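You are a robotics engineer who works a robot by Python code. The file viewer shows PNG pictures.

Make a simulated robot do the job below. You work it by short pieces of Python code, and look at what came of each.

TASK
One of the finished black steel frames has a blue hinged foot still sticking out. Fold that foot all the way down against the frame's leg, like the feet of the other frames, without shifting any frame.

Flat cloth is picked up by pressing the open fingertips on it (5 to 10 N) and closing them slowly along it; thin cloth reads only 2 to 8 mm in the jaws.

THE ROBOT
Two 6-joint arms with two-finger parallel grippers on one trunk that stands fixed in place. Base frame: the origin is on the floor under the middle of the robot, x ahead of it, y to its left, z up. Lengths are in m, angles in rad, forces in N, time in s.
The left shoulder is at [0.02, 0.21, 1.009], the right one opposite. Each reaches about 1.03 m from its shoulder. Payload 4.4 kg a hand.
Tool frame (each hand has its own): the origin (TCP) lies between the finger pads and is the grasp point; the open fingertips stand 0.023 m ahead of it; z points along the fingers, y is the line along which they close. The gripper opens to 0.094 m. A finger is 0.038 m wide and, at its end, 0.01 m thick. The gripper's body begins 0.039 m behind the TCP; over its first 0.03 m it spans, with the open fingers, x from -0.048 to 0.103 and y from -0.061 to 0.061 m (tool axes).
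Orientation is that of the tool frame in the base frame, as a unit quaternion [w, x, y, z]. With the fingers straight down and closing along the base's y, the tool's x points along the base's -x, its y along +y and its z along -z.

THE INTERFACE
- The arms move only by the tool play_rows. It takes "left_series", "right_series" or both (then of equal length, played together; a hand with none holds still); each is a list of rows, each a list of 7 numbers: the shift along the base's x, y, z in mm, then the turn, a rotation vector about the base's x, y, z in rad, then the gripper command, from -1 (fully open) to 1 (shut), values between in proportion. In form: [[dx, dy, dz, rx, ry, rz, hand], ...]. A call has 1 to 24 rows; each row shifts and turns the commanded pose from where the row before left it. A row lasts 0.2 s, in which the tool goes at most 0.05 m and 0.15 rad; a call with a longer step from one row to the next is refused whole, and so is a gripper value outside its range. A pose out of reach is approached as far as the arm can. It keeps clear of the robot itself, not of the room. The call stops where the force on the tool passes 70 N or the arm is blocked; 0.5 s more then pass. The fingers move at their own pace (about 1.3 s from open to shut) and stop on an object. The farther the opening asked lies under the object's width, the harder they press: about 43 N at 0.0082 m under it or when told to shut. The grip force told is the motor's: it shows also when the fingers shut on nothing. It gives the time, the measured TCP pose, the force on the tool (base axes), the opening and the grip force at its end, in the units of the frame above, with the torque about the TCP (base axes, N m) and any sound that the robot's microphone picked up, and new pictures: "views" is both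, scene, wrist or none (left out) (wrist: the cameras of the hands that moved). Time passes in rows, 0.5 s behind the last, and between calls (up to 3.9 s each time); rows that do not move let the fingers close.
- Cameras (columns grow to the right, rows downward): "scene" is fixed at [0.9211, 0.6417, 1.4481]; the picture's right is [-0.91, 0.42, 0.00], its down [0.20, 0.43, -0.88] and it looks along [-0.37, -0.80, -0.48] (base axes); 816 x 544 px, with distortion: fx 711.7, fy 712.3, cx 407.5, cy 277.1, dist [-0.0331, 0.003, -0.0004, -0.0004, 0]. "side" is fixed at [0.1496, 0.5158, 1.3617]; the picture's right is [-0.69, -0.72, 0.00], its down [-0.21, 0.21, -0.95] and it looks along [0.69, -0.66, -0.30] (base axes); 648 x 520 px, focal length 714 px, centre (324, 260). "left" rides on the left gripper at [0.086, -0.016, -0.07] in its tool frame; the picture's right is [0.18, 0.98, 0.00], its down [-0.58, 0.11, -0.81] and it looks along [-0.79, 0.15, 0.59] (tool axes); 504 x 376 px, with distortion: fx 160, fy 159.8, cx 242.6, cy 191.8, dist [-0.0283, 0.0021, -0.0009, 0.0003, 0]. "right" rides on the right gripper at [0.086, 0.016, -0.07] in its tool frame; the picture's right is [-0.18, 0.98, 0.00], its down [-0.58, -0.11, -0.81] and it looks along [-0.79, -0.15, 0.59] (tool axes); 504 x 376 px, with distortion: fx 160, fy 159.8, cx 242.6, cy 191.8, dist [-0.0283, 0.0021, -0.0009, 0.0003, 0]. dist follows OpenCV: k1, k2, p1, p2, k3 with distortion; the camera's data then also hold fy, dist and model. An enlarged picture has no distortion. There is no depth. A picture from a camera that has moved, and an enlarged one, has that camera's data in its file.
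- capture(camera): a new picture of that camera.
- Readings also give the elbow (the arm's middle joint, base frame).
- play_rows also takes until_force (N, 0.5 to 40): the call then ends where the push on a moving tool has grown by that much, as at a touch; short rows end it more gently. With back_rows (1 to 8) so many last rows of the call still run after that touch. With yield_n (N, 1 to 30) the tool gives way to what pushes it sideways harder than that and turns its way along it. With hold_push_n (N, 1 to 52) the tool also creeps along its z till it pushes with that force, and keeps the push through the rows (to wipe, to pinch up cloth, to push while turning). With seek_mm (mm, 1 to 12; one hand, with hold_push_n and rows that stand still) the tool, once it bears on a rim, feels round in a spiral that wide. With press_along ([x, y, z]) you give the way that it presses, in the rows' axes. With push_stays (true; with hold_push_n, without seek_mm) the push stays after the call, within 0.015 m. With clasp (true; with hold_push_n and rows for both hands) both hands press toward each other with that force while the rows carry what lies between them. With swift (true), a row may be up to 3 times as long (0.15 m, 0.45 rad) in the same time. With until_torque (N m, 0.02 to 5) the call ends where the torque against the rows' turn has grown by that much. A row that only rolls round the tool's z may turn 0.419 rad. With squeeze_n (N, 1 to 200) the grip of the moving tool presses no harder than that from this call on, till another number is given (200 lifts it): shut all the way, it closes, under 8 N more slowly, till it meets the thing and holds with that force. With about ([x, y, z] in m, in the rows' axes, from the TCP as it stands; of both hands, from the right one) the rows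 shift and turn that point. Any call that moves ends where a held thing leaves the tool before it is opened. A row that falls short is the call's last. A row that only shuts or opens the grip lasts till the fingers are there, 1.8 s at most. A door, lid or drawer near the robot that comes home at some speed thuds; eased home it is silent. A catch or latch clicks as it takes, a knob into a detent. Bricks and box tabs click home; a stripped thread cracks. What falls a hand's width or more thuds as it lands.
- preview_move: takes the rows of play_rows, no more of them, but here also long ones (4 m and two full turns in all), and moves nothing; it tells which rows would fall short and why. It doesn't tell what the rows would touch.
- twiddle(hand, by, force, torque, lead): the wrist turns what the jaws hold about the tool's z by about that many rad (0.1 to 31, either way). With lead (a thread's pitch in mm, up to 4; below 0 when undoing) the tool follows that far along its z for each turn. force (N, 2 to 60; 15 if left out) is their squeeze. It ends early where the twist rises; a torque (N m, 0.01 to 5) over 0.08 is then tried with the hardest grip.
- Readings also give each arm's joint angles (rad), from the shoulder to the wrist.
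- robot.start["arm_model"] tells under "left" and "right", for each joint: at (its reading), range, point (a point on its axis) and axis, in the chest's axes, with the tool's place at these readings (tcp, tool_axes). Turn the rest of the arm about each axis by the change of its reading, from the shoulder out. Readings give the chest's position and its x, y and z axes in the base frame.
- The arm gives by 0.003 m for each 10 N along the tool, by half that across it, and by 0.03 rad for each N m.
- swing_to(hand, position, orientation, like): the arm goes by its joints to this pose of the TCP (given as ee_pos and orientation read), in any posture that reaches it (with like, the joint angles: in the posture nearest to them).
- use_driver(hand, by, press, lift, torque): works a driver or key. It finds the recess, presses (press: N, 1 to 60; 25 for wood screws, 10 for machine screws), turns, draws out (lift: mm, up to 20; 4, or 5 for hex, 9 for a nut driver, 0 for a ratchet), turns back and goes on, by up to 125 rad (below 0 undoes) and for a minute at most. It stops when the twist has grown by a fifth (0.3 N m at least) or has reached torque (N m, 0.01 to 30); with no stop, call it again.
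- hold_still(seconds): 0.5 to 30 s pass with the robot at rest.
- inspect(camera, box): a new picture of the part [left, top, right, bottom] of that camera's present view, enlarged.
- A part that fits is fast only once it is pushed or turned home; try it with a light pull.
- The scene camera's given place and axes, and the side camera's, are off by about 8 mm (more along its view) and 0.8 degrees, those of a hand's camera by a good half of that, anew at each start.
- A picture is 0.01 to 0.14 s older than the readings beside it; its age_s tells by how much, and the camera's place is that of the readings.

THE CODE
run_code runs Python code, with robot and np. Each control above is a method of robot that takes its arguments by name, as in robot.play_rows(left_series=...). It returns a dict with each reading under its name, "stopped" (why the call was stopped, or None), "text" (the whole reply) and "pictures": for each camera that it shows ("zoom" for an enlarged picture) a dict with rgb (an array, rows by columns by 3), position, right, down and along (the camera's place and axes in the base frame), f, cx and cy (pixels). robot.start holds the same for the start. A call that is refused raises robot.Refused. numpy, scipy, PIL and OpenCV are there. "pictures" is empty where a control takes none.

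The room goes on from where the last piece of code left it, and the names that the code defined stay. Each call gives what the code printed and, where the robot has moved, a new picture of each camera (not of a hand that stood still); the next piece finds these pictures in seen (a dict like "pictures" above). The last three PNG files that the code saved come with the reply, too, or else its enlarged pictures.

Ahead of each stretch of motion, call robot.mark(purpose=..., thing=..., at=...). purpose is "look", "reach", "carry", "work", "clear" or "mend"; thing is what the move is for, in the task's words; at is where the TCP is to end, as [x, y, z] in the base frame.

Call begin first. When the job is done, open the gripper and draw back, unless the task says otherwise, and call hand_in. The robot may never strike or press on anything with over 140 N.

Request:
begin()

```text
The code runs in /workdir/runs/start0.
time: 0.0
left_ee_pos: [0.5933, 0.2786, 1.2151]
left_orientation: [0.0, -0.001, 1.0, -0.001]
left_force: [0.0, 0.0, 0.5]
left_ft_torque: [0.02, -0.01, 0.01]
left_grip_width: 0.0938
left_grip_force: 0.0
left_joint angles: [-0.23, 0.351, 0.0, 1.504, -0.347, 1.381, 0.312]
left_elbow: [0.2155, 0.3129, 1.4245]
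right_ee_pos: [0.6106, -0.2516, 1.2011]
right_orientation: [0.001, -0.001, 1.0, 0.0]
right_force: [0.8, -0.1, 0.1]
right_ft_torque: [-0.02, 0.01, -0.01]
right_grip_width: 0.0937
right_grip_force: 0.1
right_joint angles: [-0.258, 0.403, 0.0, 1.482, -0.346, 1.363, 0.349]
right_elbow: [0.2348, -0.2979, 1.419]
chest position: [0.0004, -0.0016, 1.0081]
chest axes: [[1.0, 0.0, 0.0], [0.0, 1.0, 0.0], [0.0, 0.0, 1.0]]
at 0 s; pictures: scene, right, left, side
```

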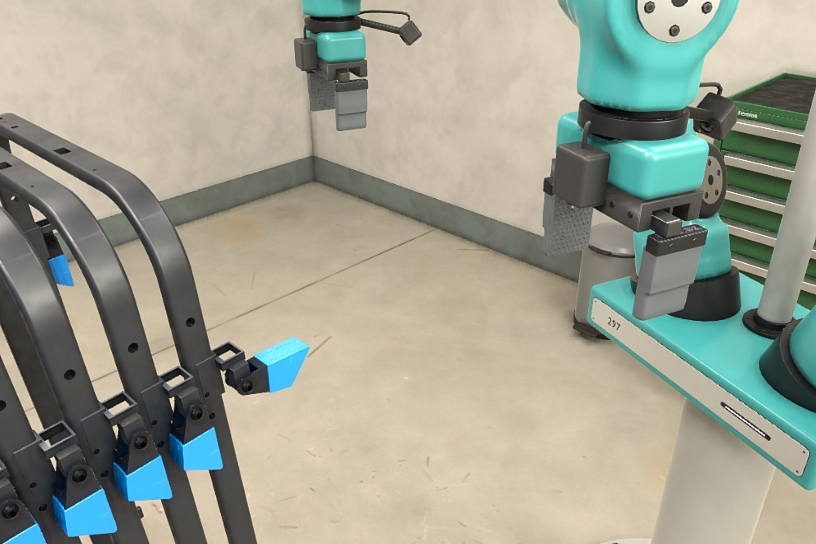

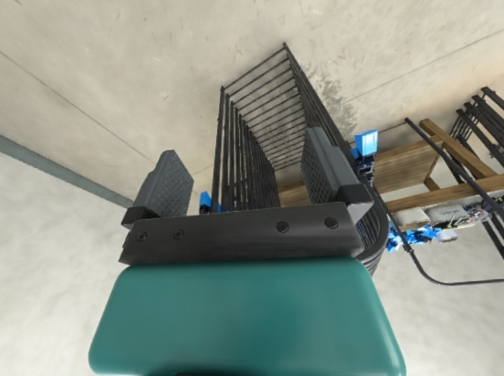

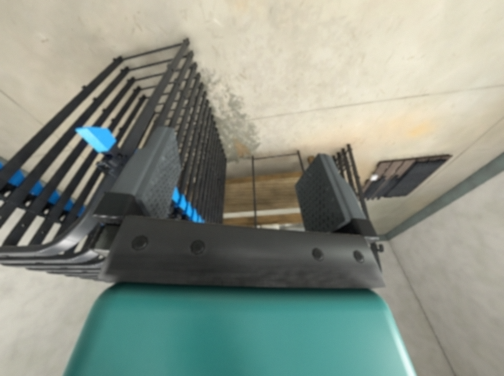

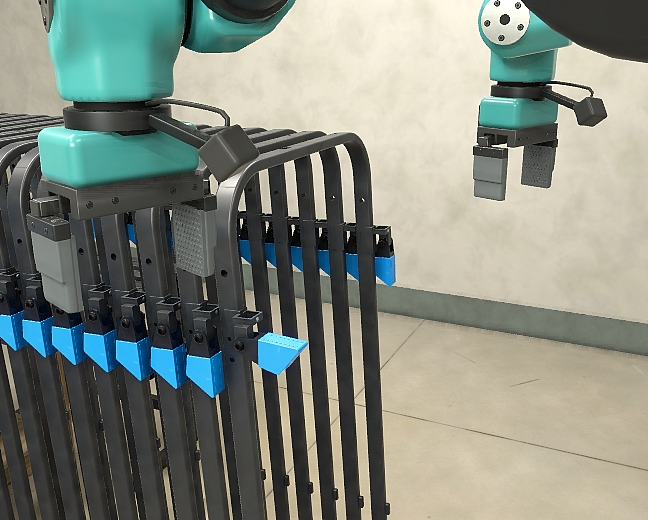

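```python
import pickle
from PIL import Image
S=robot.start
print(S.keys())
for k,p in S['pictures'].items():
    print(k,{a:(b if a!='rgb' else b.shape) for a,b in p.items()})
print(S['arm_model'])
z1=robot.inspect(camera='scene',box=[160,310,320,480])
z2=robot.inspect(camera='side',box=[180,280,320,410])
z3=robot.inspect(camera='left',box=[60,105,150,195])
for z in (z1,z2,z3):
    print({a:(b if a!='rgb' else b.shape) for a,b in z['pictures']['zoom'].items()})
```

```text
dict_keys(['stopped', 'text', 'time', 'left_ee_pos', 'left_orientation', 'left_force', 'left_ft_torque', 'left_grip_width', 'left_grip_force', 'left_joint angles', 'left_elbow', 'right_ee_pos', 'right_orientation', 'right_force', 'right_ft_torque', 'right_grip_width', 'right_grip_force', 'right_joint angles', 'right_elbow', 'chest position', 'chest axes', 'pictures', 'arm_model'])
scene {'position': array([0.9211, 0.6417, 1.4481]), 'right': array([-0.906 ,  0.4233,  0.    ]), 'down': array([ 0.2015,  0.4313, -0.8794]), 'along': array([-0.3722, -0.7968, -0.476 ]), 'f': 711.7, 'cx': 407.5, 'cy': 277.1, 'fy': 712.3, 'dist': array([-0.0331,  0.003 , -0.0004, -0.0004,  0.    ]), 'model': 'radial', 'age_s': 0.015, 'rgb': (544, 816, 3)}
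right {'position': array([ 0.5249, -0.2349,  1.2731]), 'right': array([ 0.1823,  0.9832, -0.0014]), 'down': array([ 0.5824, -0.1068,  0.8059]), 'along': array([ 0.7922, -0.1477, -0.5921]), 'f': 160.0, 'cx': 242.6, 'cy': 191.8, 'fy': 159.8, 'dist': array([-0.0283,  0.0021, -0.0009,  0.0003,  0.    ]), 'model': 'radial', 'age_s': 0.028, 'rgb': (376, 504, 3)}
left {'position': array([0.5064, 0.2633, 1.2856]), 'right': array([-1.833e-01,  9.831e-01,  6.000e-04]), 'down': array([0.5806, 0.1077, 0.8071]), 'along': array([ 0.7933,  0.1483, -0.5905]), 'f': 160.0, 'cx': 242.6, 'cy': 191.8, 'fy': 159.8, 'dist': array([-0.0283,  0.0021, -0.0009,  0.0003,  0.    ]), 'model': 'radial', 'age_s': 0.026, 'rgb': (376, 504, 3)}
side {'position': array([0.1496, 0.5158, 1.3617]), 'right': array([-0.6931, -0.7208,  0.    ]), 'down': array([-0.2139,  0.2057, -0.955 ]), 'along': array([ 0.6884, -0.6619, -0.2967]), 'f': 714.3, 'cx': 324.0, 'cy': 260.0, 'age_s': 0.038, 'rgb': (520, 648, 3)}
{'left': {'at': [-0.23056, 0.35099, 0.0, 1.50447, -0.3468, 1.38108, 0.31276], 'range': [[-2.25147, 2.25147], [-1.46608, 2.05949], [0.0, 0.0], [0.03491, 2.56563], [-2.86234, 2.86234], [-2.00713, 2.00713], [-3.00197, 3.00197]], 'point': [[0.02, 0.1484, -0.1677], [0.02, 0.2096, 0.0], [0.0669, 0.2444, 0.1275], [0.214, 0.3126, 0.4148], [0.336, 0.2878, 0.4304], [0.593, 0.2789, 0.3829], [0.593, 0.2789, 0.3129]], 'axis': [[0.0, 0.3429, 0.9394], [0.2285, 0.9145, -0.3338], [0.0, 0.0, 0.0], [0.2285, 0.9145, -0.3338], [-0.9344, 0.3023, 0.1886], [0.3078, 0.9515, 0.0], [0.0, 0.0001, 1.0]], 'slides': [False, False, False, False, False, False, False], 'tcp': [0.5931, 0.2788, 0.2059], 'tool_axes': [[-1.0, 0.0, 0.0], [0.0, 1.0, -0.0001], [0.0, -0.0001, -1.0]]}, 'right': {'at': [-0.25866, 0.40247, 0.0, 1.48178, -0.34558, 1.3631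, 0.34872], 'range': [[-2.25147, 2.25147], [-1.46608, 2.05949], [0.0, 0.0], [0.03491, 2.56563], [-2.86234, 2.86234], [-2.00713, 2.00713], [-3.00197, 3.00197]], 'point': [[0.02, -0.1484, -0.1677], [0.02, -0.2096, 0.0], [0.0731, -0.2407, 0.1261], [0.2335, -0.2986, 0.4085], [0.3547, -0.2693, 0.4218], [0.6105, -0.2514, 0.3698], [0.6105, -0.2514, 0.2998]], 'axis': [[0.0, 0.3429, -0.9394], [-0.2558, 0.9081, 0.3315], [0.0, 0.0, 0.0], [-0.2558, 0.9081, 0.3315], [0.9196, 0.3343, -0.2062], [-0.3417, 0.9398, 0.0], [0.0, 0.0, -1.0]], 'slides': [False, False, False, False, False, False, False], 'tcp': [0.6105, -0.2514, 0.1928], 'tool_axes': [[-1.0, 0.0, 0.0], [0.0, 1.0, 0.0], [0.0, 0.0, -1.0]]}}
{'position': array([0.9211, 0.6417, 1.4481]), 'right': array([-0.906 ,  0.4233,  0.    ]), 'down': array([ 0.2015,  0.4313, -0.8794]), 'along': array([-0.3722, -0.7968, -0.476 ]), 'f': 2252.1, 'cx': 940.4, 'cy': -104.2, 'age_s': 0.015, 'rgb': (542, 816, 3)}
{'position': array([0.1496, 0.5158, 1.3617]), 'right': array([-0.6931, -0.7208,  0.    ]), 'down': array([-0.2139,  0.2057, -0.955 ]), 'along': array([ 0.6884, -0.6619, -0.2967]), 'f': 2857.4, 'cx': 620.0, 'cy': -80.0, 'age_s': 0.038, 'rgb': (520, 648, 3)}
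{'position': array([0.5064, 0.2633, 1.2856]), 'right': array([-1.833e-01,  9.831e-01,  6.000e-04]), 'down': array([0.5806, 0.1077, 0.8071]), 'along': array([ 0.7933,  0.1483, -0.5905]), 'f': 640.1, 'cx': 820.7, 'cy': 361.9, 'age_s': 0.026, 'rgb': (376, 504, 3)}
at 0 s; pictures: 002_zoom.png, 003_zoom.png, 004_zoom.png
```

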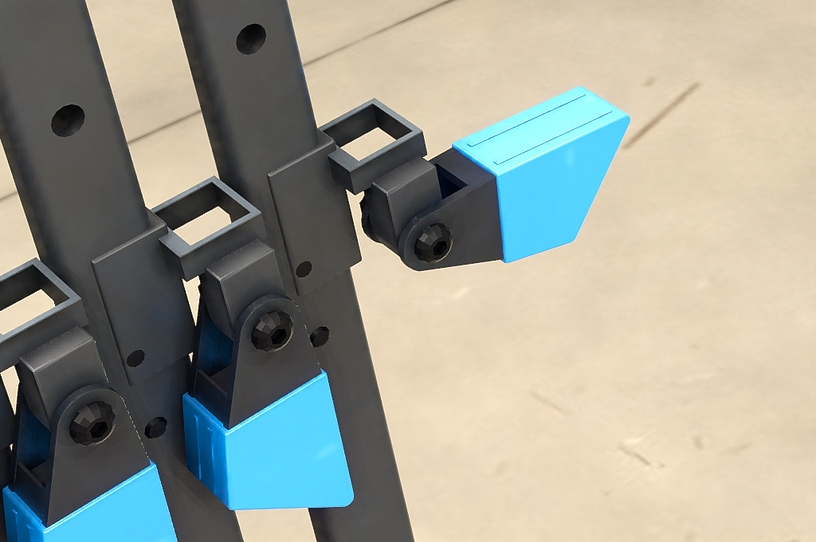

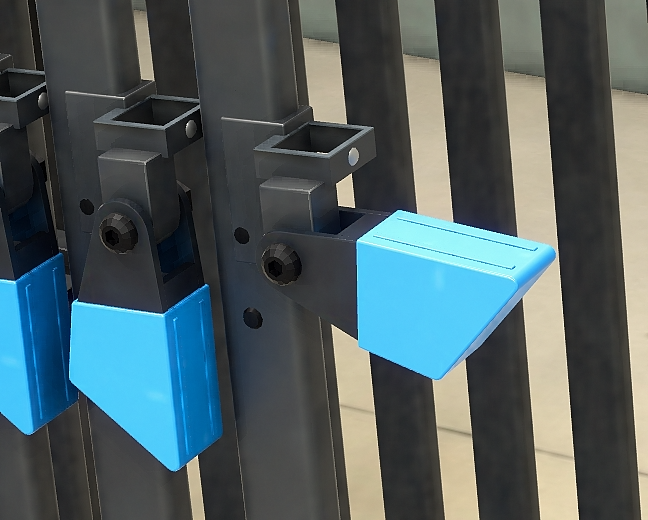

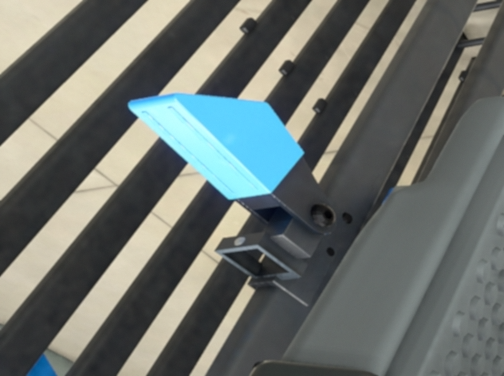

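```python
np.set_printoptions(precision=4,suppress=True)
def ray(p,u,v):
    import cv2
    if 'dist' in p:
        K=np.array([[p['f'],0,p['cx']],[0,p.get('fy',p['f']),p['cy']],[0,0,1]])
        x,y=cv2.undistortPoints(np.array([[[u,v]]],float),K,np.array(p['dist']))[0,0]
    else:
        x=(u-p['cx'])/p['f'];y=(v-p['cy'])/p['f']
    d=np.array(p['along'])+x*np.array(p['right'])+y*np.array(p['down'])
    return np.array(p['position']),d/np.linalg.norm(d)
def tri(obs):
    A=np.zeros((3,3));b=np.zeros(3);R=[]
    for p,u,v in obs:
        o,d=ray(p,u,v);M=np.eye(3)-np.outer(d,d);A+=M;b+=M@o;R.append((o,M))
    X=np.linalg.solve(A,b)
    return X,np.array([np.linalg.norm(M@(X-o)) for o,M in R])*1000
def proj(p,X):
    d=np.array(X)-p['position'];z=d@p['along']
    x=d@p['right']/z;y=d@p['down']/z
    if 'dist' in p:
        r2=x*x+y*y;k=1+p['dist'][0]*r2+p['dist'][1]*r2*r2;x*=k;y*=k
    return np.array([p['cx']+p['f']*x,p['cy']+p['f']*y])
A=z1['pictures']['zoom'];B=z2['pictures']['zoom'];C=z3['pictures']['zoom']
pts={
'bolt':[(435,244),(279,265),(322,215)],
'top_base_near':[(497,177),(358,241),(272,194)],
'top_base_far':[(454,146),(398,210),(231,199)],
'tip_near':[(630,116),(521,281),(175,96)],
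'tip_far':[(585,87),(556,250),(129,104)],
'bot_base_near':[(504,263),(360,346),(303,153)],
'bot_tip_near':[(575,241),(438,379),(267,102)],
'bolt2':[(273,331),(117,234),None],
'f2_tip_near':[(353,503),(176,471),None],
'f2_base_near':[(326,372),(164,314),None],
'f2_base_back':[(226,430),(73,301),None],
'hole':[(304,269),(241,236),(347,217)],
}
P={}
for k,v in pts.items():
    obs=[(c,*uv) for c,uv in zip((A,B,C),v) if uv]
    P[k]=tri(obs)[0]
    print(k,*tri(obs), '2cam',tri(obs[:2])[0])
```

```text
bolt [0.817  0.0194 0.989 ] [1.9928 3.6441 3.7588] 2cam [0.8179 0.0226 0.9909]
top_base_near [0.7916 0.0087 1.0019] [2.0957 3.1483 2.929 ] 2cam [0.7926 0.011  1.0033]
top_base_far [ 0.8002 -0.0151  1.0022] [2.187  3.7172 3.6477] 2cam [ 0.8013 -0.0122  1.004 ]
tip_near [ 0.7378 -0.0107  0.9995] [2.1612 3.4766 3.3857] 2cam [ 0.7393 -0.0087  1.001 ]
tip_far [ 0.7469 -0.0345  0.9999] [1.9556 3.6499 4.0272] 2cam [ 0.7486 -0.0318  1.0015]
bot_base_near [0.7923 0.0083 0.9653] [2.0868 3.6374 3.5565] 2cam [0.7935 0.0108 0.9672]
bot_tip_near [ 0.7644 -0.0001  0.9605] [2.4334 4.1256 4.1159] 2cam [0.7661 0.0025 0.9625]
bolt2 [0.8751 0.0444 0.9902] [1.5835 1.5835] 2cam [0.8751 0.0444 0.9902]
f2_tip_near [0.8591 0.0381 0.9076] [2.7987 2.7987] 2cam [0.8591 0.0381 0.9076]
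f2_base_near [0.8607 0.038  0.9642] [2.1476 2.1476] 2cam [0.8607 0.038  0.9642]
f2_base_back [0.8948 0.0501 0.9617] [1.738 1.738] 2cam [0.8948 0.0501 0.9617]
hole [0.8529 0.0064 0.9745] [ 7.5475 11.7432 18.2883] 2cam [0.859  0.0072 0.9832]
at 0 s; pictures: none, as the robot has not moved
```

```python
z4=robot.inspect(camera='scene',box=[0,100,330,544])
z5=robot.inspect(camera='side',box=[130,110,430,420])
z6=robot.inspect(camera='right',box=[320,110,420,230])
```

```text
at 0 s; pictures: 005_zoom.png, 006_zoom.png, 007_zoom.png
```

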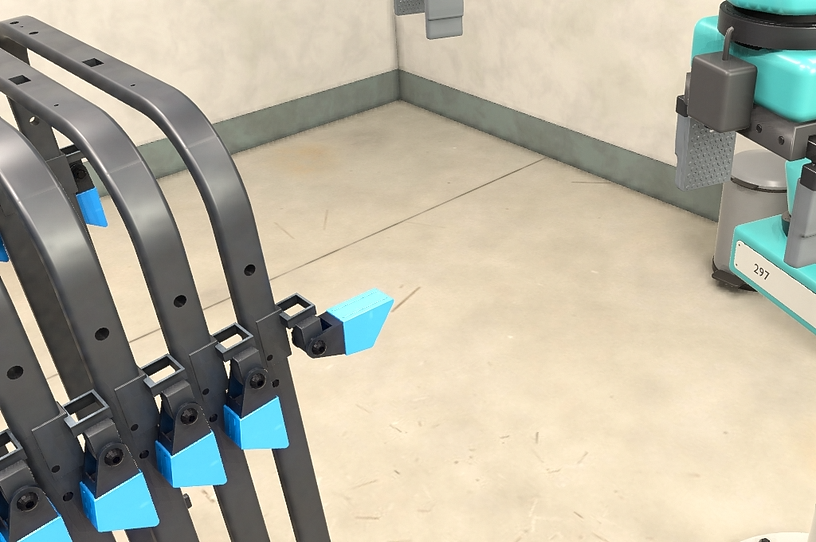

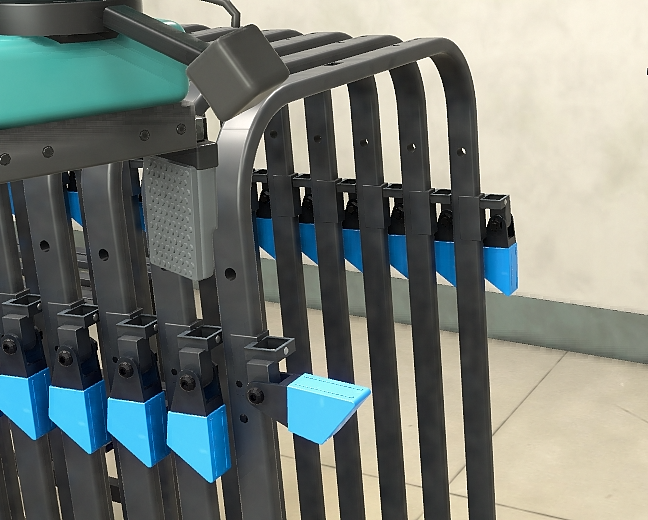

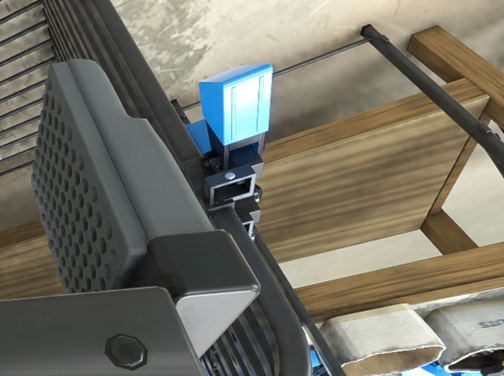

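```python
D=z4['pictures']['zoom'];E=z5['pictures']['zoom'];F=z6['pictures']['zoom']
th=np.radians(20.3)
U=np.array([np.cos(th),np.sin(th),0]);V=np.array([-np.sin(th),np.cos(th),0]);Z=np.array([0,0,1.])
O=tri([(A,435,244),(B,279,265)])[0]
def loc(X): return np.array([(X-O)@U,(X-O)@V,(X-O)@Z])*1000
def show(n,obs):
    X,r=tri(obs);print(n,X,loc(X).round(1),r.round(1));return X
for k,v in pts.items():
    show(k,[(A,*v[0]),(B,*v[1])])
show('brk hole',[(A,304,269),(B,241,236)])
show('leg hole low',[(A,320,336),(B,253,318)])
show('leg hole up',[(D,250,270),(E,230,274)])
show('leg2 hole up',[(D,180,300),(E,103,254)])
show('leg2 hole up',[(D,102,334),(E,44,246)])
show('brk top left',[(A,268,174),(B,222,118)])
show('loop near -u',[(A,423,132),(B,329,158)])
show('loop near +u',[(A,352,170),(B,255,148)])
show('loop far -u',[(A,374,98),(B,374,126)])
print('with right cam')
show('tip_near',[(A,630,116),(B,521,281),(C,175,96),(F,271,68)])
show('tip_far',[(A,585,87),(B,556,250),(C,129,104),(F,223,83)])
show('base_near',[(A,497,177),(B,358,241),(C,272,194),(F,268,130)])
show('base_far',[(A,454,146),(B,398,210),(C,231,199),(F,224,145)])
print('hands only')
show('tip_near',[(C,175,96),(F,271,68)])
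show('tip_far',[(C,129,104),(F,223,83)])
show('base_near',[(C,272,194),(F,268,130)])
show('base_far',[(C,231,199),(F,224,145)])
z7=robot.inspect(camera='scene',box=[520,150,730,330])
z8=robot.inspect(camera='side',box=[10,160,240,340])
z9=robot.inspect(camera='side',box=[450,110,580,210])
```

```text
bolt [0.8179 0.0226 0.9909] [0. 0. 0.] [1.6 1.6]
top_base_near [0.7926 0.011  1.0033] [-27.8  -2.1  12.4] [1.9 1.9]
top_base_far [ 0.8013 -0.0122  1.004 ] [-27.6 -26.9  13.1] [2. 2.]
tip_near [ 0.7393 -0.0087  1.001 ] [-84.6  -2.1  10. ] [2. 2.]
tip_far [ 0.7486 -0.0318  1.0015] [-83.9 -27.   10.6] [1.6 1.6]
bot_base_near [0.7935 0.0108 0.9672] [-27.   -2.6 -23.7] [1.9 1.9]
bot_tip_near [0.7661 0.0025 0.9625] [-55.6  -0.9 -28.5] [2.3 2.3]
bolt2 [0.8751 0.0444 0.9902] [61.1  0.6 -0.8] [1.6 1.6]
f2_tip_near [0.8591 0.0381 0.9076] [ 44.    0.2 -83.3] [2.8 2.8]
f2_base_near [0.8607 0.038  0.9642] [ 45.4  -0.4 -26.8] [2.1 2.1]
f2_base_back [0.8948 0.0501 0.9617] [ 81.6  -0.9 -29.3] [1.7 1.7]
hole [0.859  0.0072 0.9832] [ 33.2 -28.8  -7.7] [1.6 1.6]
brk hole [0.859  0.0072 0.9832] [ 33.2 -28.8  -7.7] [1.6 1.6]
leg hole low [0.8573 0.0052 0.9533] [ 30.9 -30.  -37.6] [2. 2.]
leg hole up [0.863  0.0076 1.0738] [ 37.1 -29.7  82.9] [0.8 0.8]
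leg2 hole up [0.9202 0.0787 1.0976] [115.4  17.1 106.7] [4.7 4.7]
leg2 hole up [0.9728 0.0987 1.0969] [171.6  17.7 105.9] [5. 5.]
brk top left [0.8652 0.0079 1.0236] [ 39.2 -30.2  32.6] [1.2 1.2]
loop near -u [0.8139 0.0045 1.0233] [-10.  -15.6  32.3] [1.4 1.4]
loop near +u [0.8397 0.014  1.0218] [ 17.5 -15.6  30.9] [1.5 1.5]
loop far -u [ 0.8243 -0.0221  1.0238] [ -9.6 -44.1  32.9] [1.5 1.5]
with right cam
tip_near [ 0.7393 -0.012   0.9991] [-85.7  -5.2   8.2] [2.5 3.  4.2 3. ]
tip_far [ 0.7479 -0.036   0.999 ] [-86.  -30.7   8.1] [1.8 4.  4.1 1.5]
base_near [0.7923 0.008  1.0016] [-29.1  -4.8  10.6] [2.2 3.1 3.  1.1]
base_far [ 0.8012 -0.0163  1.0017] [-29.2 -30.7  10.7] [2.3 3.8 3.7 1.5]
hands only
tip_near [ 0.7387 -0.0135  0.999 ] [-86.8  -6.3   8.1] [3.4 3.4]
tip_far [ 0.7464 -0.0378  0.9989] [-88.1 -31.8   8. ] [2.3 2.3]
base_near [0.7911 0.0067 1.0018] [-30.7  -5.6  10.8] [1.7 1.7]
base_far [ 0.7997 -0.0179  1.0017] [-31.1 -31.7  10.8] [2.1 2.1]
at 0 s; pictures: 008_zoom.png, 009_zoom.png, 010_zoom.png
```

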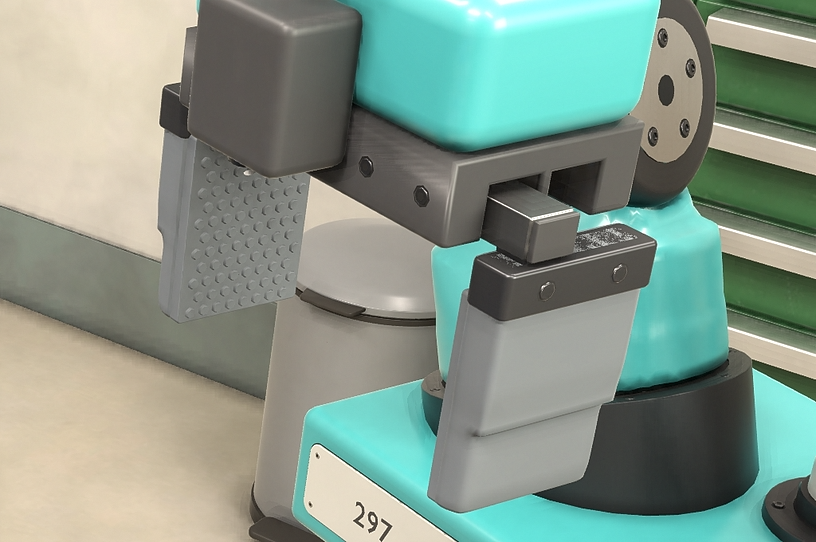

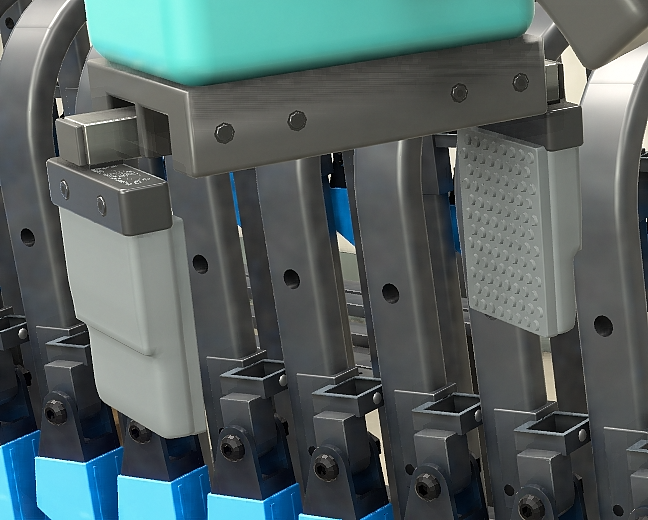

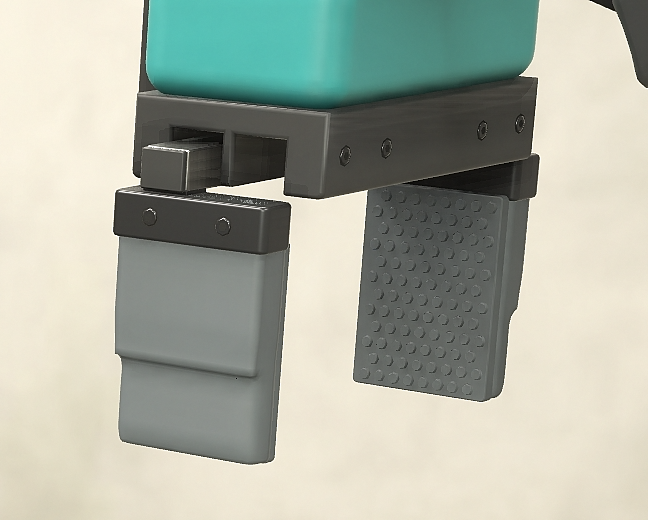

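```python
z10=robot.inspect(camera='right',box=[180,30,420,230])
z11=robot.inspect(camera='left',box=[0,25,260,270])
z12=robot.inspect(camera='side',box=[0,190,410,520])
```

```text
at 0 s; pictures: 011_zoom.png, 012_zoom.png, 013_zoom.png
```

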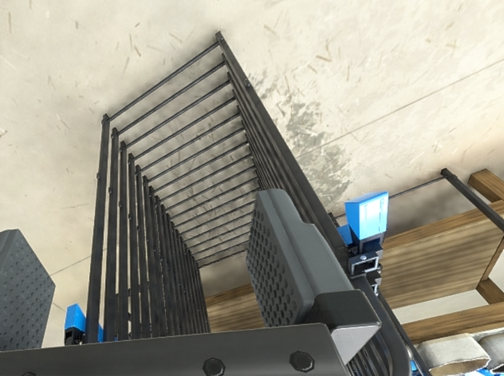

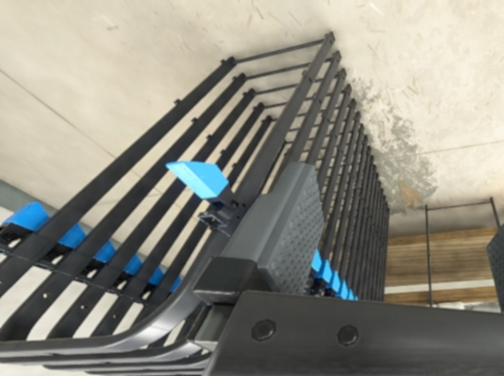

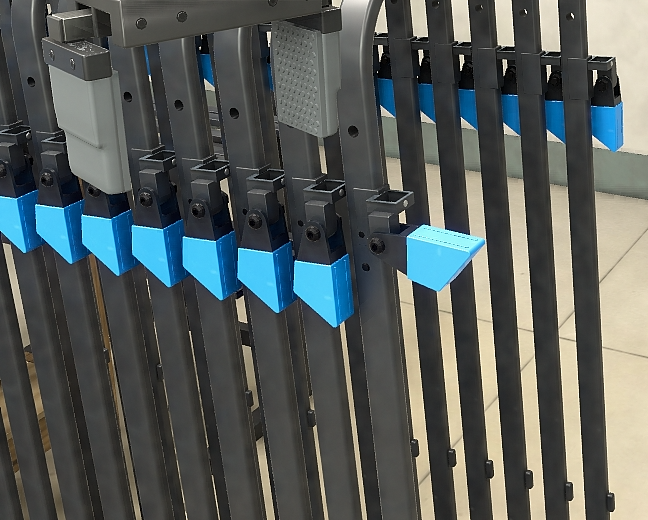

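```python
from scipy.spatial.transform import Rotation as Rot
def W(u,v,z): return O+(u*U+v*V+z*Z)/1000
def Rt(t):
    zt=np.sin(t)*U-np.cos(t)*Z; xt=-np.cos(t)*U-np.sin(t)*Z
    return Rot.from_matrix(np.array([xt,V,zt]).T)
def q2R(q): return Rot.from_quat([q[1],q[2],q[3],q[0]])
def mkrows(p0,R0,poses,g=1):
    rows=[]
    for p,R in poses:
        rows.append([*((p-p0)*1000),*(R*R0.inv()).as_rotvec(),g]);p0,R0=p,R
    return [[float(x) for x in r] for r in rows]
EDGE=np.array([-0.017,0,0.0225])
H=np.array([-1.0,-16.0,-1.0])  # hinge point (local mm)
def arc(phi,r,t,h=13.5):
    # phi: foot angle below horizontal
    a=np.array([-np.cos(phi),-np.sin(phi)]);n=np.array([-np.sin(phi),np.cos(phi)])
    c=np.array([H[0],H[2]])+r*a+h*n
    R=Rt(t);return W(c[0],H[1],c[1])-R.apply(EDGE),R
p0=np.array(S['right_ee_pos']);R0=q2R(S['right_orientation'])
pc,Rc=arc(np.radians(2.4),72,0)
pre=pc+np.array([0,0,0.018])
ctrl=pre+np.array([0,0,0.075])-0.02*U-0.02*V
N=13;poses=[]
rv=(Rc*R0.inv()).as_rotvec()
for i in range(1,N+1):
    s=i/N;s=s*s*(3-2*s)
    poses.append(((1-s)**2*p0+2*s*(1-s)*ctrl+s*s*pre,Rot.from_rotvec(rv*s)*R0))
rows_in=mkrows(p0,R0,poses)
print(pre,loc(pre),[round(np.linalg.norm(r[:3])) for r in rows_in])
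full=[poses[-1],(pc,Rc)]+[arc(np.radians(2.4+85*s),72-7*s,np.radians(55*s)) for s in np.linspace(0.1,1,10)]
pv=robot.preview_move(right_series=mkrows(p0,R0,full))
print(pv['text'])
# own IK for the wrist's angles
M=S['arm_model']['right'];CH=np.array(S['chest position'])
def fk(q):
    T=np.eye(4)
    for i in range(7):
        ax=np.array(M['axis'][i])
        if np.linalg.norm(ax)<.5: continue
        Rm=Rot.from_rotvec(ax/np.linalg.norm(ax)*(q[i]-M['at'][i])).as_matrix();pt=np.array(M['point'][i])
        Ti=np.eye(4);Ti[:3,:3]=Rm;Ti[:3,3]=pt-Rm@pt;T=T@Ti
    return T[:3,:3]@np.array(M['tcp'])+T[:3,3]+CH,Rot.from_matrix(T[:3,:3]@np.array(M['tool_axes']).T)
from scipy.optimize import least_squares
q=np.array(M['at'])
for p,R in full:
    f=lambda x:np.r_[fk(x)[0]-p,0.3*(fk(x)[1]*R.inv()).as_rotvec(),x[2]]
    q=least_squares(f,q).x;print(loc(p).round(0),q.round(2))
```

```text
[ 0.7386 -0.0238  1.0409] [-90.5022 -16.      49.9731] [8, 23, 33, 39, 41, 39, 35, 30, 24, 18, 13, 8, 3]
right hand would fall short: row 12 (row 12: joint 4 at its end (1 is at the shoulder); short by 0.005 m and 0.07 rad; another posture of the arm reaches the last pose)
[-91. -16.  50.] [-0.42  0.93  0.    1.12 -0.34  1.25  0.2 ]
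[-91. -16.  32.] [-0.41  0.94 -0.    1.15 -0.34  1.22  0.2 ]
[-93. -16.  20.] [-0.41  0.9   0.    1.27 -0.38  1.05  0.24]
[-93. -16.   7.] [-0.4   0.87 -0.    1.38 -0.43  0.88  0.29]
[-92. -16.  -5.] [-0.39  0.85  0.    1.48 -0.51  0.72  0.36]
[-89. -16. -17.] [-0.38  0.83  0.    1.57 -0.63  0.56  0.47]
[-85. -16. -28.] [-0.36  0.83  0.    1.66 -0.84  0.41  0.66]
[-79. -16. -38.] [-0.31  0.83 -0.    1.74 -1.27  0.27  1.05]
[-72. -16. -47.] [-0.23  0.84 -0.    1.77 -1.91  0.21  1.62]
[-64. -16. -55.] [-0.17  0.86 -0.    1.74 -2.45  0.21  2.1 ]
[-55. -16. -61.] [-0.14  0.89 -0.    1.69 -2.82  0.24  2.44]
[-46. -16. -66.] [-0.13  0.92 -0.    1.65 -3.05  0.31  2.65]
at 0 s; pictures: scene, side
```

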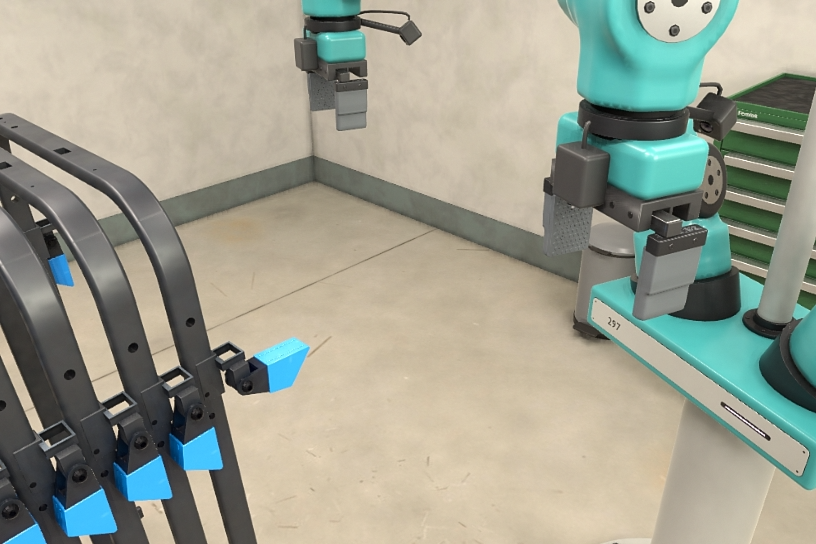

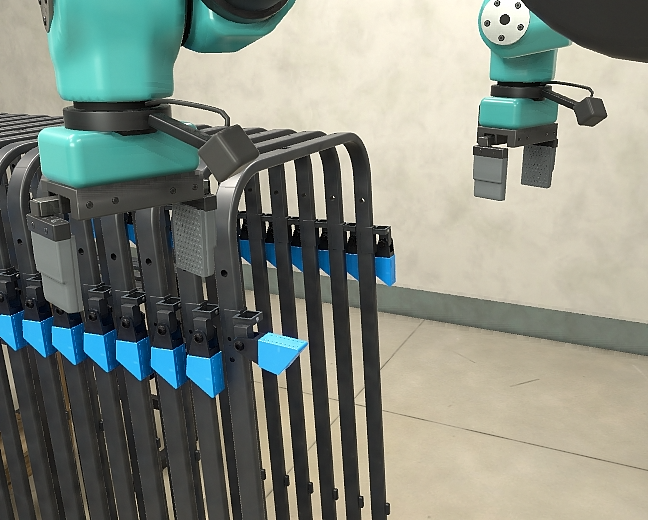

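```python
M=S['arm_model']['left']
p0=np.array(S['left_ee_pos']);R0=q2R(S['left_orientation'])
for t0,t1 in ((0,55),(0,48)):
    full=[(pre,Rc),(pc,Rc)]+[arc(np.radians(2.4+85*s),72-7*s,np.radians(t0+(t1-t0)*s)) for s in np.linspace(0.1,1,10)]
    pv=robot.preview_move(left_series=mkrows(p0,R0,full))
    print(pv['text'])
    q=np.array(M['at'])
    for p,R in full:
        f=lambda x:np.r_[fk(x)[0]-p,0.3*(fk(x)[1]*R.inv()).as_rotvec(),x[2]]
        q=least_squares(f,q).x
        def jp(q,k):
            T=np.eye(4)
            for i in range(k):
                ax=np.array(M['axis'][i])
                if np.linalg.norm(ax)<.5: continue
                Rm=Rot.from_rotvec(ax/np.linalg.norm(ax)*(q[i]-M['at'][i])).as_matrix();pt=np.array(M['point'][i])
                Ti=np.eye(4);Ti[:3,:3]=Rm;Ti[:3,3]=pt-Rm@pt;T=T@Ti
            return T[:3,:3]@np.array(M['point'][k])+T[:3,3]+CH
        sd=S['pictures']['side']
        print(loc(p).round(0),q.round(2),'elbow',jp(q,3).round(2),'wrist',jp(q,5).round(2),loc(jp(q,5)).round(),proj(sd,jp(q,4)).round(),proj(sd,jp(q,5)).round())
```

```text
every row is in reach
[-91. -16.  50.] [-0.47  0.98 -0.    1.05 -0.32  1.29  0.94] elbow [0.39 0.11 1.28] wrist [ 0.74 -0.02  1.22] [-91. -16. 227.] [440. 135.] [307. 172.]
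[-91. -16.  32.] [-0.46  0.99  0.    1.08 -0.33  1.25  0.95] elbow [0.39 0.11 1.28] wrist [ 0.74 -0.02  1.2 ] [-91. -16. 209.] [437. 145.] [307. 187.]
[-93. -16.  20.] [-0.47  0.96  0.    1.2  -0.43  1.11  1.03] elbow [0.38 0.11 1.29] wrist [ 0.72 -0.03  1.19] [-110.  -16.  196.] [448. 146.] [322. 200.]
[-93. -16.   7.] [-0.48  0.94 -0.    1.31 -0.55  0.99  1.13] elbow [0.38 0.12 1.3 ] wrist [ 0.7  -0.04  1.17] [-127.  -16.  181.] [456. 150.] [336. 215.]
[-92. -16.  -5.] [-0.48  0.93  0.    1.41 -0.7   0.89  1.25] elbow [0.37 0.12 1.3 ] wrist [ 0.69 -0.04  1.16] [-142.  -16.  165.] [461. 159.] [348. 230.]
[-89. -16. -17.] [-0.47  0.92 -0.    1.49 -0.87  0.8   1.41] elbow [0.37 0.12 1.3 ] wrist [ 0.68 -0.05  1.14] [-155.  -16.  147.] [462. 171.] [359. 246.]
[-85. -16. -28.] [-0.46  0.92  0.    1.57 -1.08  0.75  1.59] elbow [0.38 0.13 1.3 ] wrist [ 0.67 -0.05  1.12] [-166.  -16.  129.] [459. 185.] [368. 263.]
[-79. -16. -38.] [-0.44  0.93  0.    1.62 -1.3   0.72  1.77] elbow [0.38 0.13 1.3 ] wrist [ 0.66 -0.05  1.1 ] [-175.  -16.  111.] [451. 201.] [375. 280.]
[-72. -16. -47.] [-0.41  0.95  0.    1.66 -1.51  0.73  1.95] elbow [0.39 0.14 1.29] wrist [ 0.65 -0.06  1.08] [-182.  -16.   92.] [441. 219.] [380. 297.]
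[-64. -16. -55.] [-0.39  0.96  0.    1.68 -1.7   0.76  2.1 ] elbow [0.4  0.14 1.28] wrist [ 0.65 -0.06  1.06] [-187.  -16.   73.] [429. 236.] [383. 313.]
[-55. -16. -61.] [-0.37  0.99 -0.    1.68 -1.86  0.81  2.22] elbow [0.41 0.15 1.27] wrist [ 0.65 -0.06  1.04] [-190.  -16.   54.] [418. 253.] [385. 329.]
[-46. -16. -66.] [-0.35  1.01  0.    1.68 -2.    0.87  2.32] elbow [0.41 0.15 1.26] wrist [ 0.64 -0.06  1.03] [-191.  -16.   35.] [407. 270.] [386. 344.]
every row is in reach
[-91. -16.  50.] [-0.47  0.98 -0.    1.05 -0.32  1.29  0.94] elbow [0.39 0.11 1.28] wrist [ 0.74 -0.02  1.22] [-91. -16. 227.] [440. 135.] [307. 172.]
[-91. -16.  32.] [-0.46  0.99  0.    1.08 -0.33  1.25  0.95] elbow [0.39 0.11 1.28] wrist [ 0.74 -0.02  1.2 ] [-91. -16. 209.] [437. 145.] [307. 187.]
[-92. -16.  20.] [-0.47  0.96  0.    1.19 -0.42  1.13  1.02] elbow [0.38 0.11 1.29] wrist [ 0.72 -0.03  1.19] [-107.  -16.  196.] [446. 146.] [320. 200.]
[-93. -16.   8.] [-0.47  0.95 -0.    1.29 -0.52  1.02  1.1 ] elbow [0.38 0.12 1.3 ] wrist [ 0.71 -0.03  1.17] [-122.  -16.  182.] [453. 151.] [332. 213.]
[-91. -16.  -4.] [-0.47  0.94  0.    1.37 -0.64  0.92  1.2 ] elbow [0.38 0.12 1.3 ] wrist [ 0.7  -0.04  1.16] [-135.  -16.  167.] [458. 158.] [343. 227.]
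[-88. -16. -16.] [-0.47  0.93 -0.    1.45 -0.78  0.84  1.33] elbow [0.38 0.12 1.3 ] wrist [ 0.69 -0.04  1.14] [-146.  -16.  152.] [459. 168.] [352. 242.]
[-84. -16. -26.] [-0.46  0.93 -0.    1.51 -0.95  0.78  1.47] elbow [0.38 0.13 1.3 ] wrist [ 0.68 -0.05  1.13] [-156.  -16.  136.] [457. 181.] [359. 257.]
[-78. -16. -36.] [-0.44  0.94 -0.    1.57 -1.13  0.74  1.63] elbow [0.38 0.13 1.3 ] wrist [ 0.67 -0.05  1.11] [-163.  -16.  119.] [452. 195.] [365. 271.]
[-71. -16. -44.] [-0.43  0.95  0.    1.61 -1.32  0.72  1.79] elbow [0.39 0.13 1.29] wrist [ 0.66 -0.05  1.09] [-169.  -16.  103.] [443. 210.] [369. 286.]
[-63. -16. -52.] [-0.4   0.96 -0.    1.63 -1.5   0.73  1.93] elbow [0.39 0.14 1.28] wrist [ 0.66 -0.05  1.08] [-173.  -16.   87.] [433. 225.] [373. 300.]
[-55. -16. -58.] [-0.38  0.98 -0.    1.65 -1.67  0.75  2.06] elbow [0.4  0.14 1.27] wrist [ 0.66 -0.05  1.06] [-176.  -16.   71.] [423. 240.] [374. 313.]
[-46. -16. -63.] [-0.36  1.   -0.    1.65 -1.81  0.79  2.17] elbow [0.41 0.15 1.26] wrist [ 0.66 -0.05  1.05] [-177.  -16.   55.] [412. 254.] [375. 326.]
at 0 s; pictures: scene, side
```

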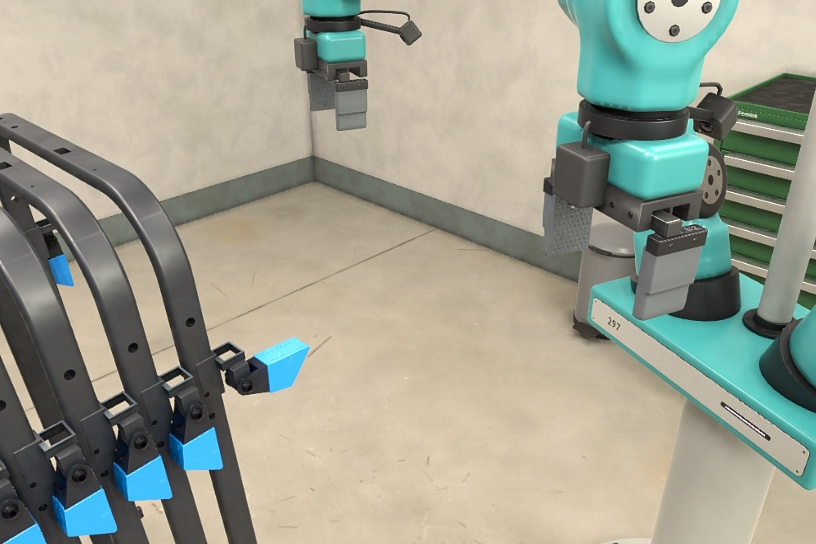

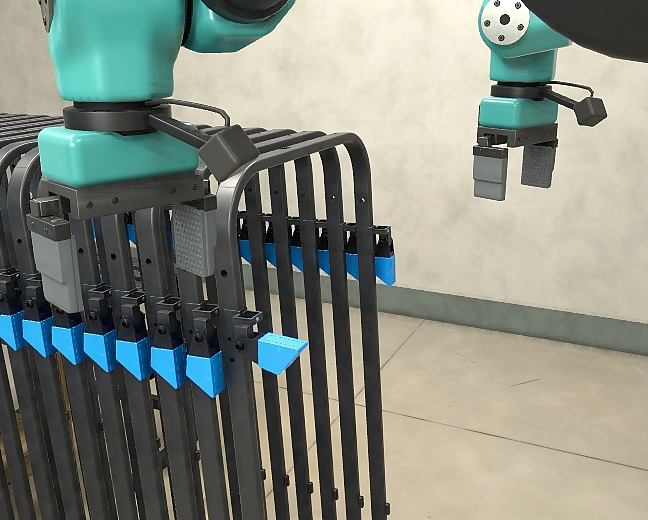

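```python
ctrl=pre+np.array([0,0,0.075])-0.015*U+0.03*V
N=14;poses=[]
rv=(Rc*R0.inv()).as_rotvec()
for i in range(1,N+1):
    s=i/N;s=s*s*(3-2*s)
    poses.append(((1-s)**2*p0+2*s*(1-s)*ctrl+s*s*pre,Rot.from_rotvec(rv*s)*R0))
rows_in=mkrows(p0,R0,poses)
print([round(np.linalg.norm(r[:3]),1) for r in rows_in])
assert max(np.linalg.norm(r[:3]) for r in rows_in)<50
robot.mark(purpose='reach',thing='blue hinged foot sticking out',at=[float(x) for x in pre])
r=robot.play_rows(left_series=rows_in)
print(r['text'])
cmd=(pre.copy(),Rc)
print(loc(np.array(r['left_ee_pos'])))
y1=robot.inspect(camera='scene',box=[180,260,360,420])
y2=robot.inspect(camera='side',box=[200,260,360,400])
y3=robot.inspect(camera='left',box=[170,90,310,230])
```

```text
[np.float64(9.3), np.float64(25.4), np.float64(37.2), np.float64(44.6), np.float64(47.6), np.float64(46.8), np.float64(43.1), np.float64(37.4), np.float64(30.6), np.float64(23.8), np.float64(17.4), np.float64(11.9), np.float64(7.1), np.float64(2.4)]
time: 3.2
left_ee_pos: [0.7397, -0.0233, 1.0418]
left_orientation: [0.003, -0.174, 0.985, 0.0]
left_force: [-0.4, 0.1, 0.0]
left_ft_torque: [-0.03, -0.01, 0.01]
left_grip_width: 0.0
left_grip_force: 31.0
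left_joint angles: [-0.473, 0.983, 0.0, 1.051, -0.328, 1.285, 0.942]
left_elbow: [0.3886, 0.1106, 1.2845]
right_ee_pos: [0.6106, -0.2516, 1.2011]
right_orientation: [0.001, -0.001, 1.0, 0.0]
right_force: [-0.2, -0.3, 0.2]
right_ft_torque: [-0.04, -0.02, 0.02]
right_grip_width: 0.0937
right_grip_force: 0.0
right_joint angles: [-0.258, 0.403, 0.0, 1.482, -0.346, 1.363, 0.349]
right_elbow: [0.2348, -0.2979, 1.419]
left joints allow a turn about the tool's z of: [3.84, -1.92]
chest position: [0.0004, -0.0016, 1.0081]
chest axes: [[1.0, 0.0, 0.0], [0.0, 1.0, 0.0], [0.0, 0.0, 1.0]]
[-89.2977 -15.9228  50.8567]
at 3 s; pictures: scene, left, side, 020_zoom.png, 021_zoom.png, 022_zoom.png
```

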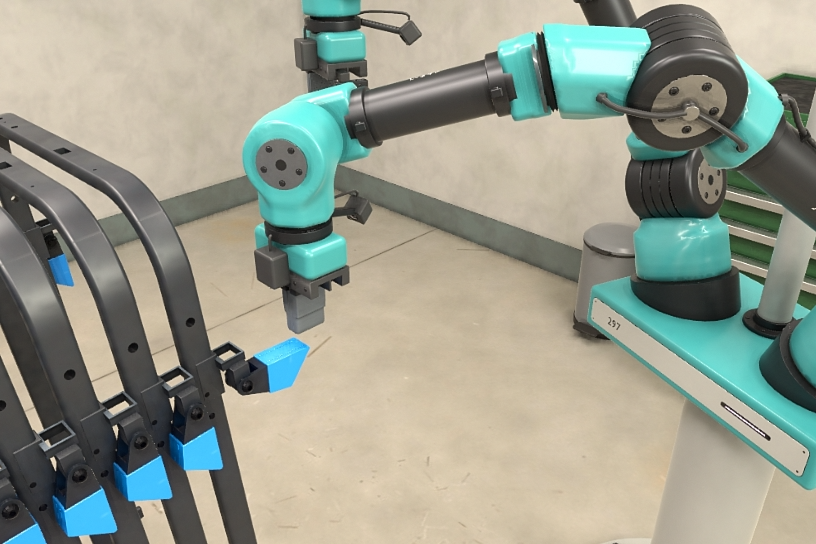

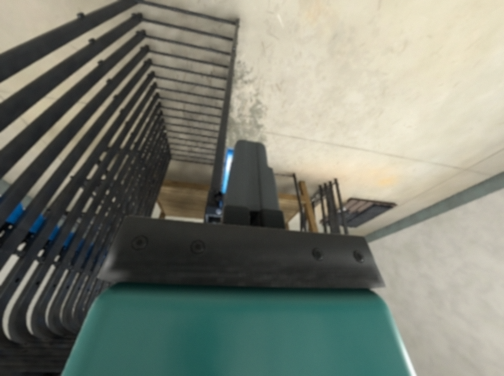

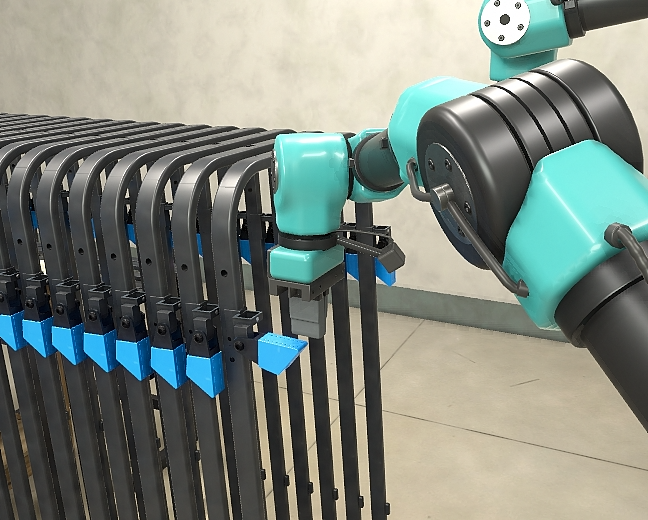

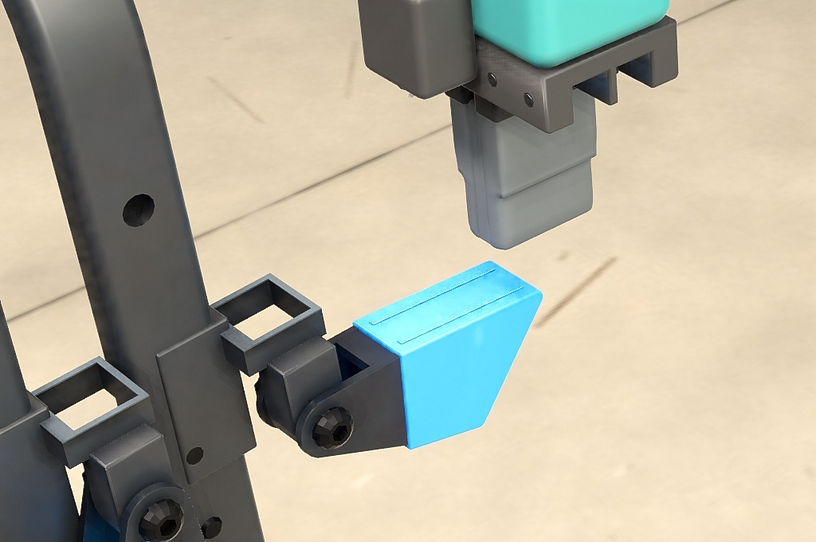

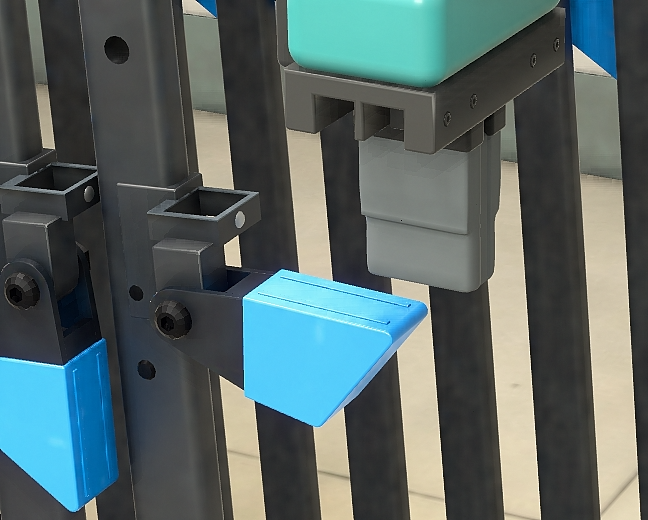

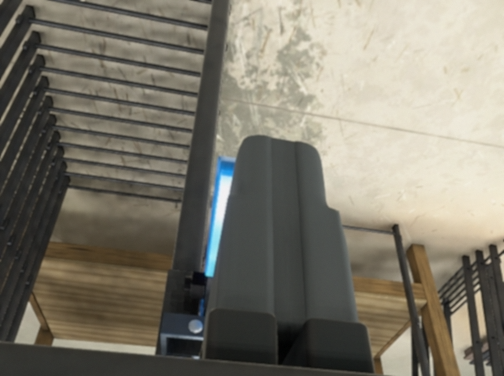

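```python
Y1=y1['pictures']['zoom'];Y2=y2['pictures']['zoom']
a=show('step +u',[(Y1,500,197),(Y2,362,214)])
b=show('step -u',[(Y1,594,155),(Y2,468,234)])
c=show('tip +u',[(Y1,502,250),(Y2,368,273)])
d=show('tip -u',[(Y1,593,209),(Y2,468,293)])
show('bolt',[(Y1,334,429),(Y2,171,320)])
print('tcp',loc(np.array(r['left_ee_pos'])), 'mid tip',loc((c+d)/2),'mid step',loc((a+b)/2))
```

```text
step +u [ 0.7514 -0.0063  1.0414] [-72.4  -4.   50.5] [0.9 0.9]
step -u [ 0.7151 -0.0189  1.0414] [-110.8   -3.3   50.5] [1.1 1.1]
tip +u [ 0.7517 -0.0086  1.02  ] [-73.   -6.3  29. ] [1. 1.]
tip -u [ 0.7164 -0.0199  1.0203] [-109.9   -4.7   29.4] [1.3 1.3]
bolt [0.8181 0.0224 0.9909] [ 0.1 -0.3 -0.1] [1.7 1.7]
tcp [-89.2977 -15.9228  50.8567] mid tip [-91.4727  -5.5018  29.2093] mid step [-91.6154  -3.6424  50.4967]
at 3 s; pictures: none, as the robot has not moved
```

```python
H=np.array([2.0,-15.0,-0.5])
def path(phi_deg):
    s=(phi_deg-2.4)/85
    return arc(np.radians(phi_deg),73.5-7*s,np.radians(55*max(s,0)),h=14.0)
pc,_=path(2.4)
poses=[(cmd[0]+(pc-cmd[0])*k/4,Rc) for k in range(1,5)]+[path(p) for p in np.linspace(2.4,30,9)[1:]]
rows=mkrows(*cmd,poses)
print(np.round(rows,3))
robot.mark(purpose='work',thing='blue hinged foot: fold it down against the leg',at=[float(x) for x in path(87)[0]])
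r=robot.play_rows(left_series=rows,until_force=12)
print(r['text'])
cmd=poses[-1]
def rep(r):
    f=np.array(r['left_force']);print('tcp',loc(np.array(r['left_ee_pos'])),'cmd',loc(cmd[0]),'F uvz',np.array([f@U,f@V,f@Z]))
rep(r)
y1=robot.inspect(camera='scene',box=[160,310,320,480])
y2=robot.inspect(camera='side',box=[180,280,320,410])
```

```text
[[ 0.26   0.363 -4.266  0.     0.     0.     1.   ]
 [ 0.26   0.363 -4.266  0.     0.     0.     1.   ]
 [ 0.26   0.363 -4.266  0.     0.     0.     1.   ]
 [ 0.26   0.363 -4.266  0.     0.     0.     1.   ]
 [-1.035 -0.383 -5.125  0.014 -0.037  0.     1.   ]
 [-0.76  -0.281 -5.147  0.014 -0.037 -0.     1.   ]
 [-0.486 -0.18  -5.153  0.014 -0.037  0.     1.   ]
 [-0.214 -0.079 -5.142  0.014 -0.037 -0.     1.   ]
 [ 0.055  0.02  -5.114  0.014 -0.037 -0.     1.   ]
 [ 0.321  0.119 -5.07   0.014 -0.037  0.     1.   ]
 [ 0.583  0.216 -5.011  0.014 -0.037 -0.     1.   ]
 [ 0.839  0.31  -4.936  0.014 -0.037  0.     1.   ]]
time: 6.1
left_ee_pos: [0.7398, -0.0218, 0.9824]
left_orientation: [0.152, -0.17, 0.973, 0.028]
left_force: [0.7, -1.0, 0.0]
left_ft_torque: [0.02, -0.02, -0.02]
left_grip_width: 0.0
left_grip_force: 31.0
left_joint angles: [-0.473, 0.932, 0.0, 1.421, -0.731, 0.869, 1.278]
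left_elbow: [0.3754, 0.1258, 1.3032]
right_ee_pos: [0.6106, -0.2516, 1.2011]
right_orientation: [0.001, -0.001, 1.0, 0.0]
right_force: [-0.3, 0.3, 0.2]
right_ft_torque: [0.03, 0.05, 0.0]
right_grip_width: 0.0937
right_grip_force: 0.2
right_joint angles: [-0.258, 0.403, 0.0, 1.482, -0.346, 1.363, 0.349]
right_elbow: [0.2348, -0.2979, 1.419]
left joints allow a turn about the tool's z of: [4.189, -1.745]
chest position: [0.0004, -0.0016, 1.0081]
chest axes: [[1.0, 0.0, 0.0], [0.0, 1.0, 0.0], [0.0, 0.0, 1.0]]
tcp [-88.6836 -14.5506  -8.5433] cmd [-89.7654 -15.      -7.7868] F uvz [ 0.3096 -1.1807  0.    ]
at 6 s; pictures: scene, left, side, 025_zoom.png, 026_zoom.png
```

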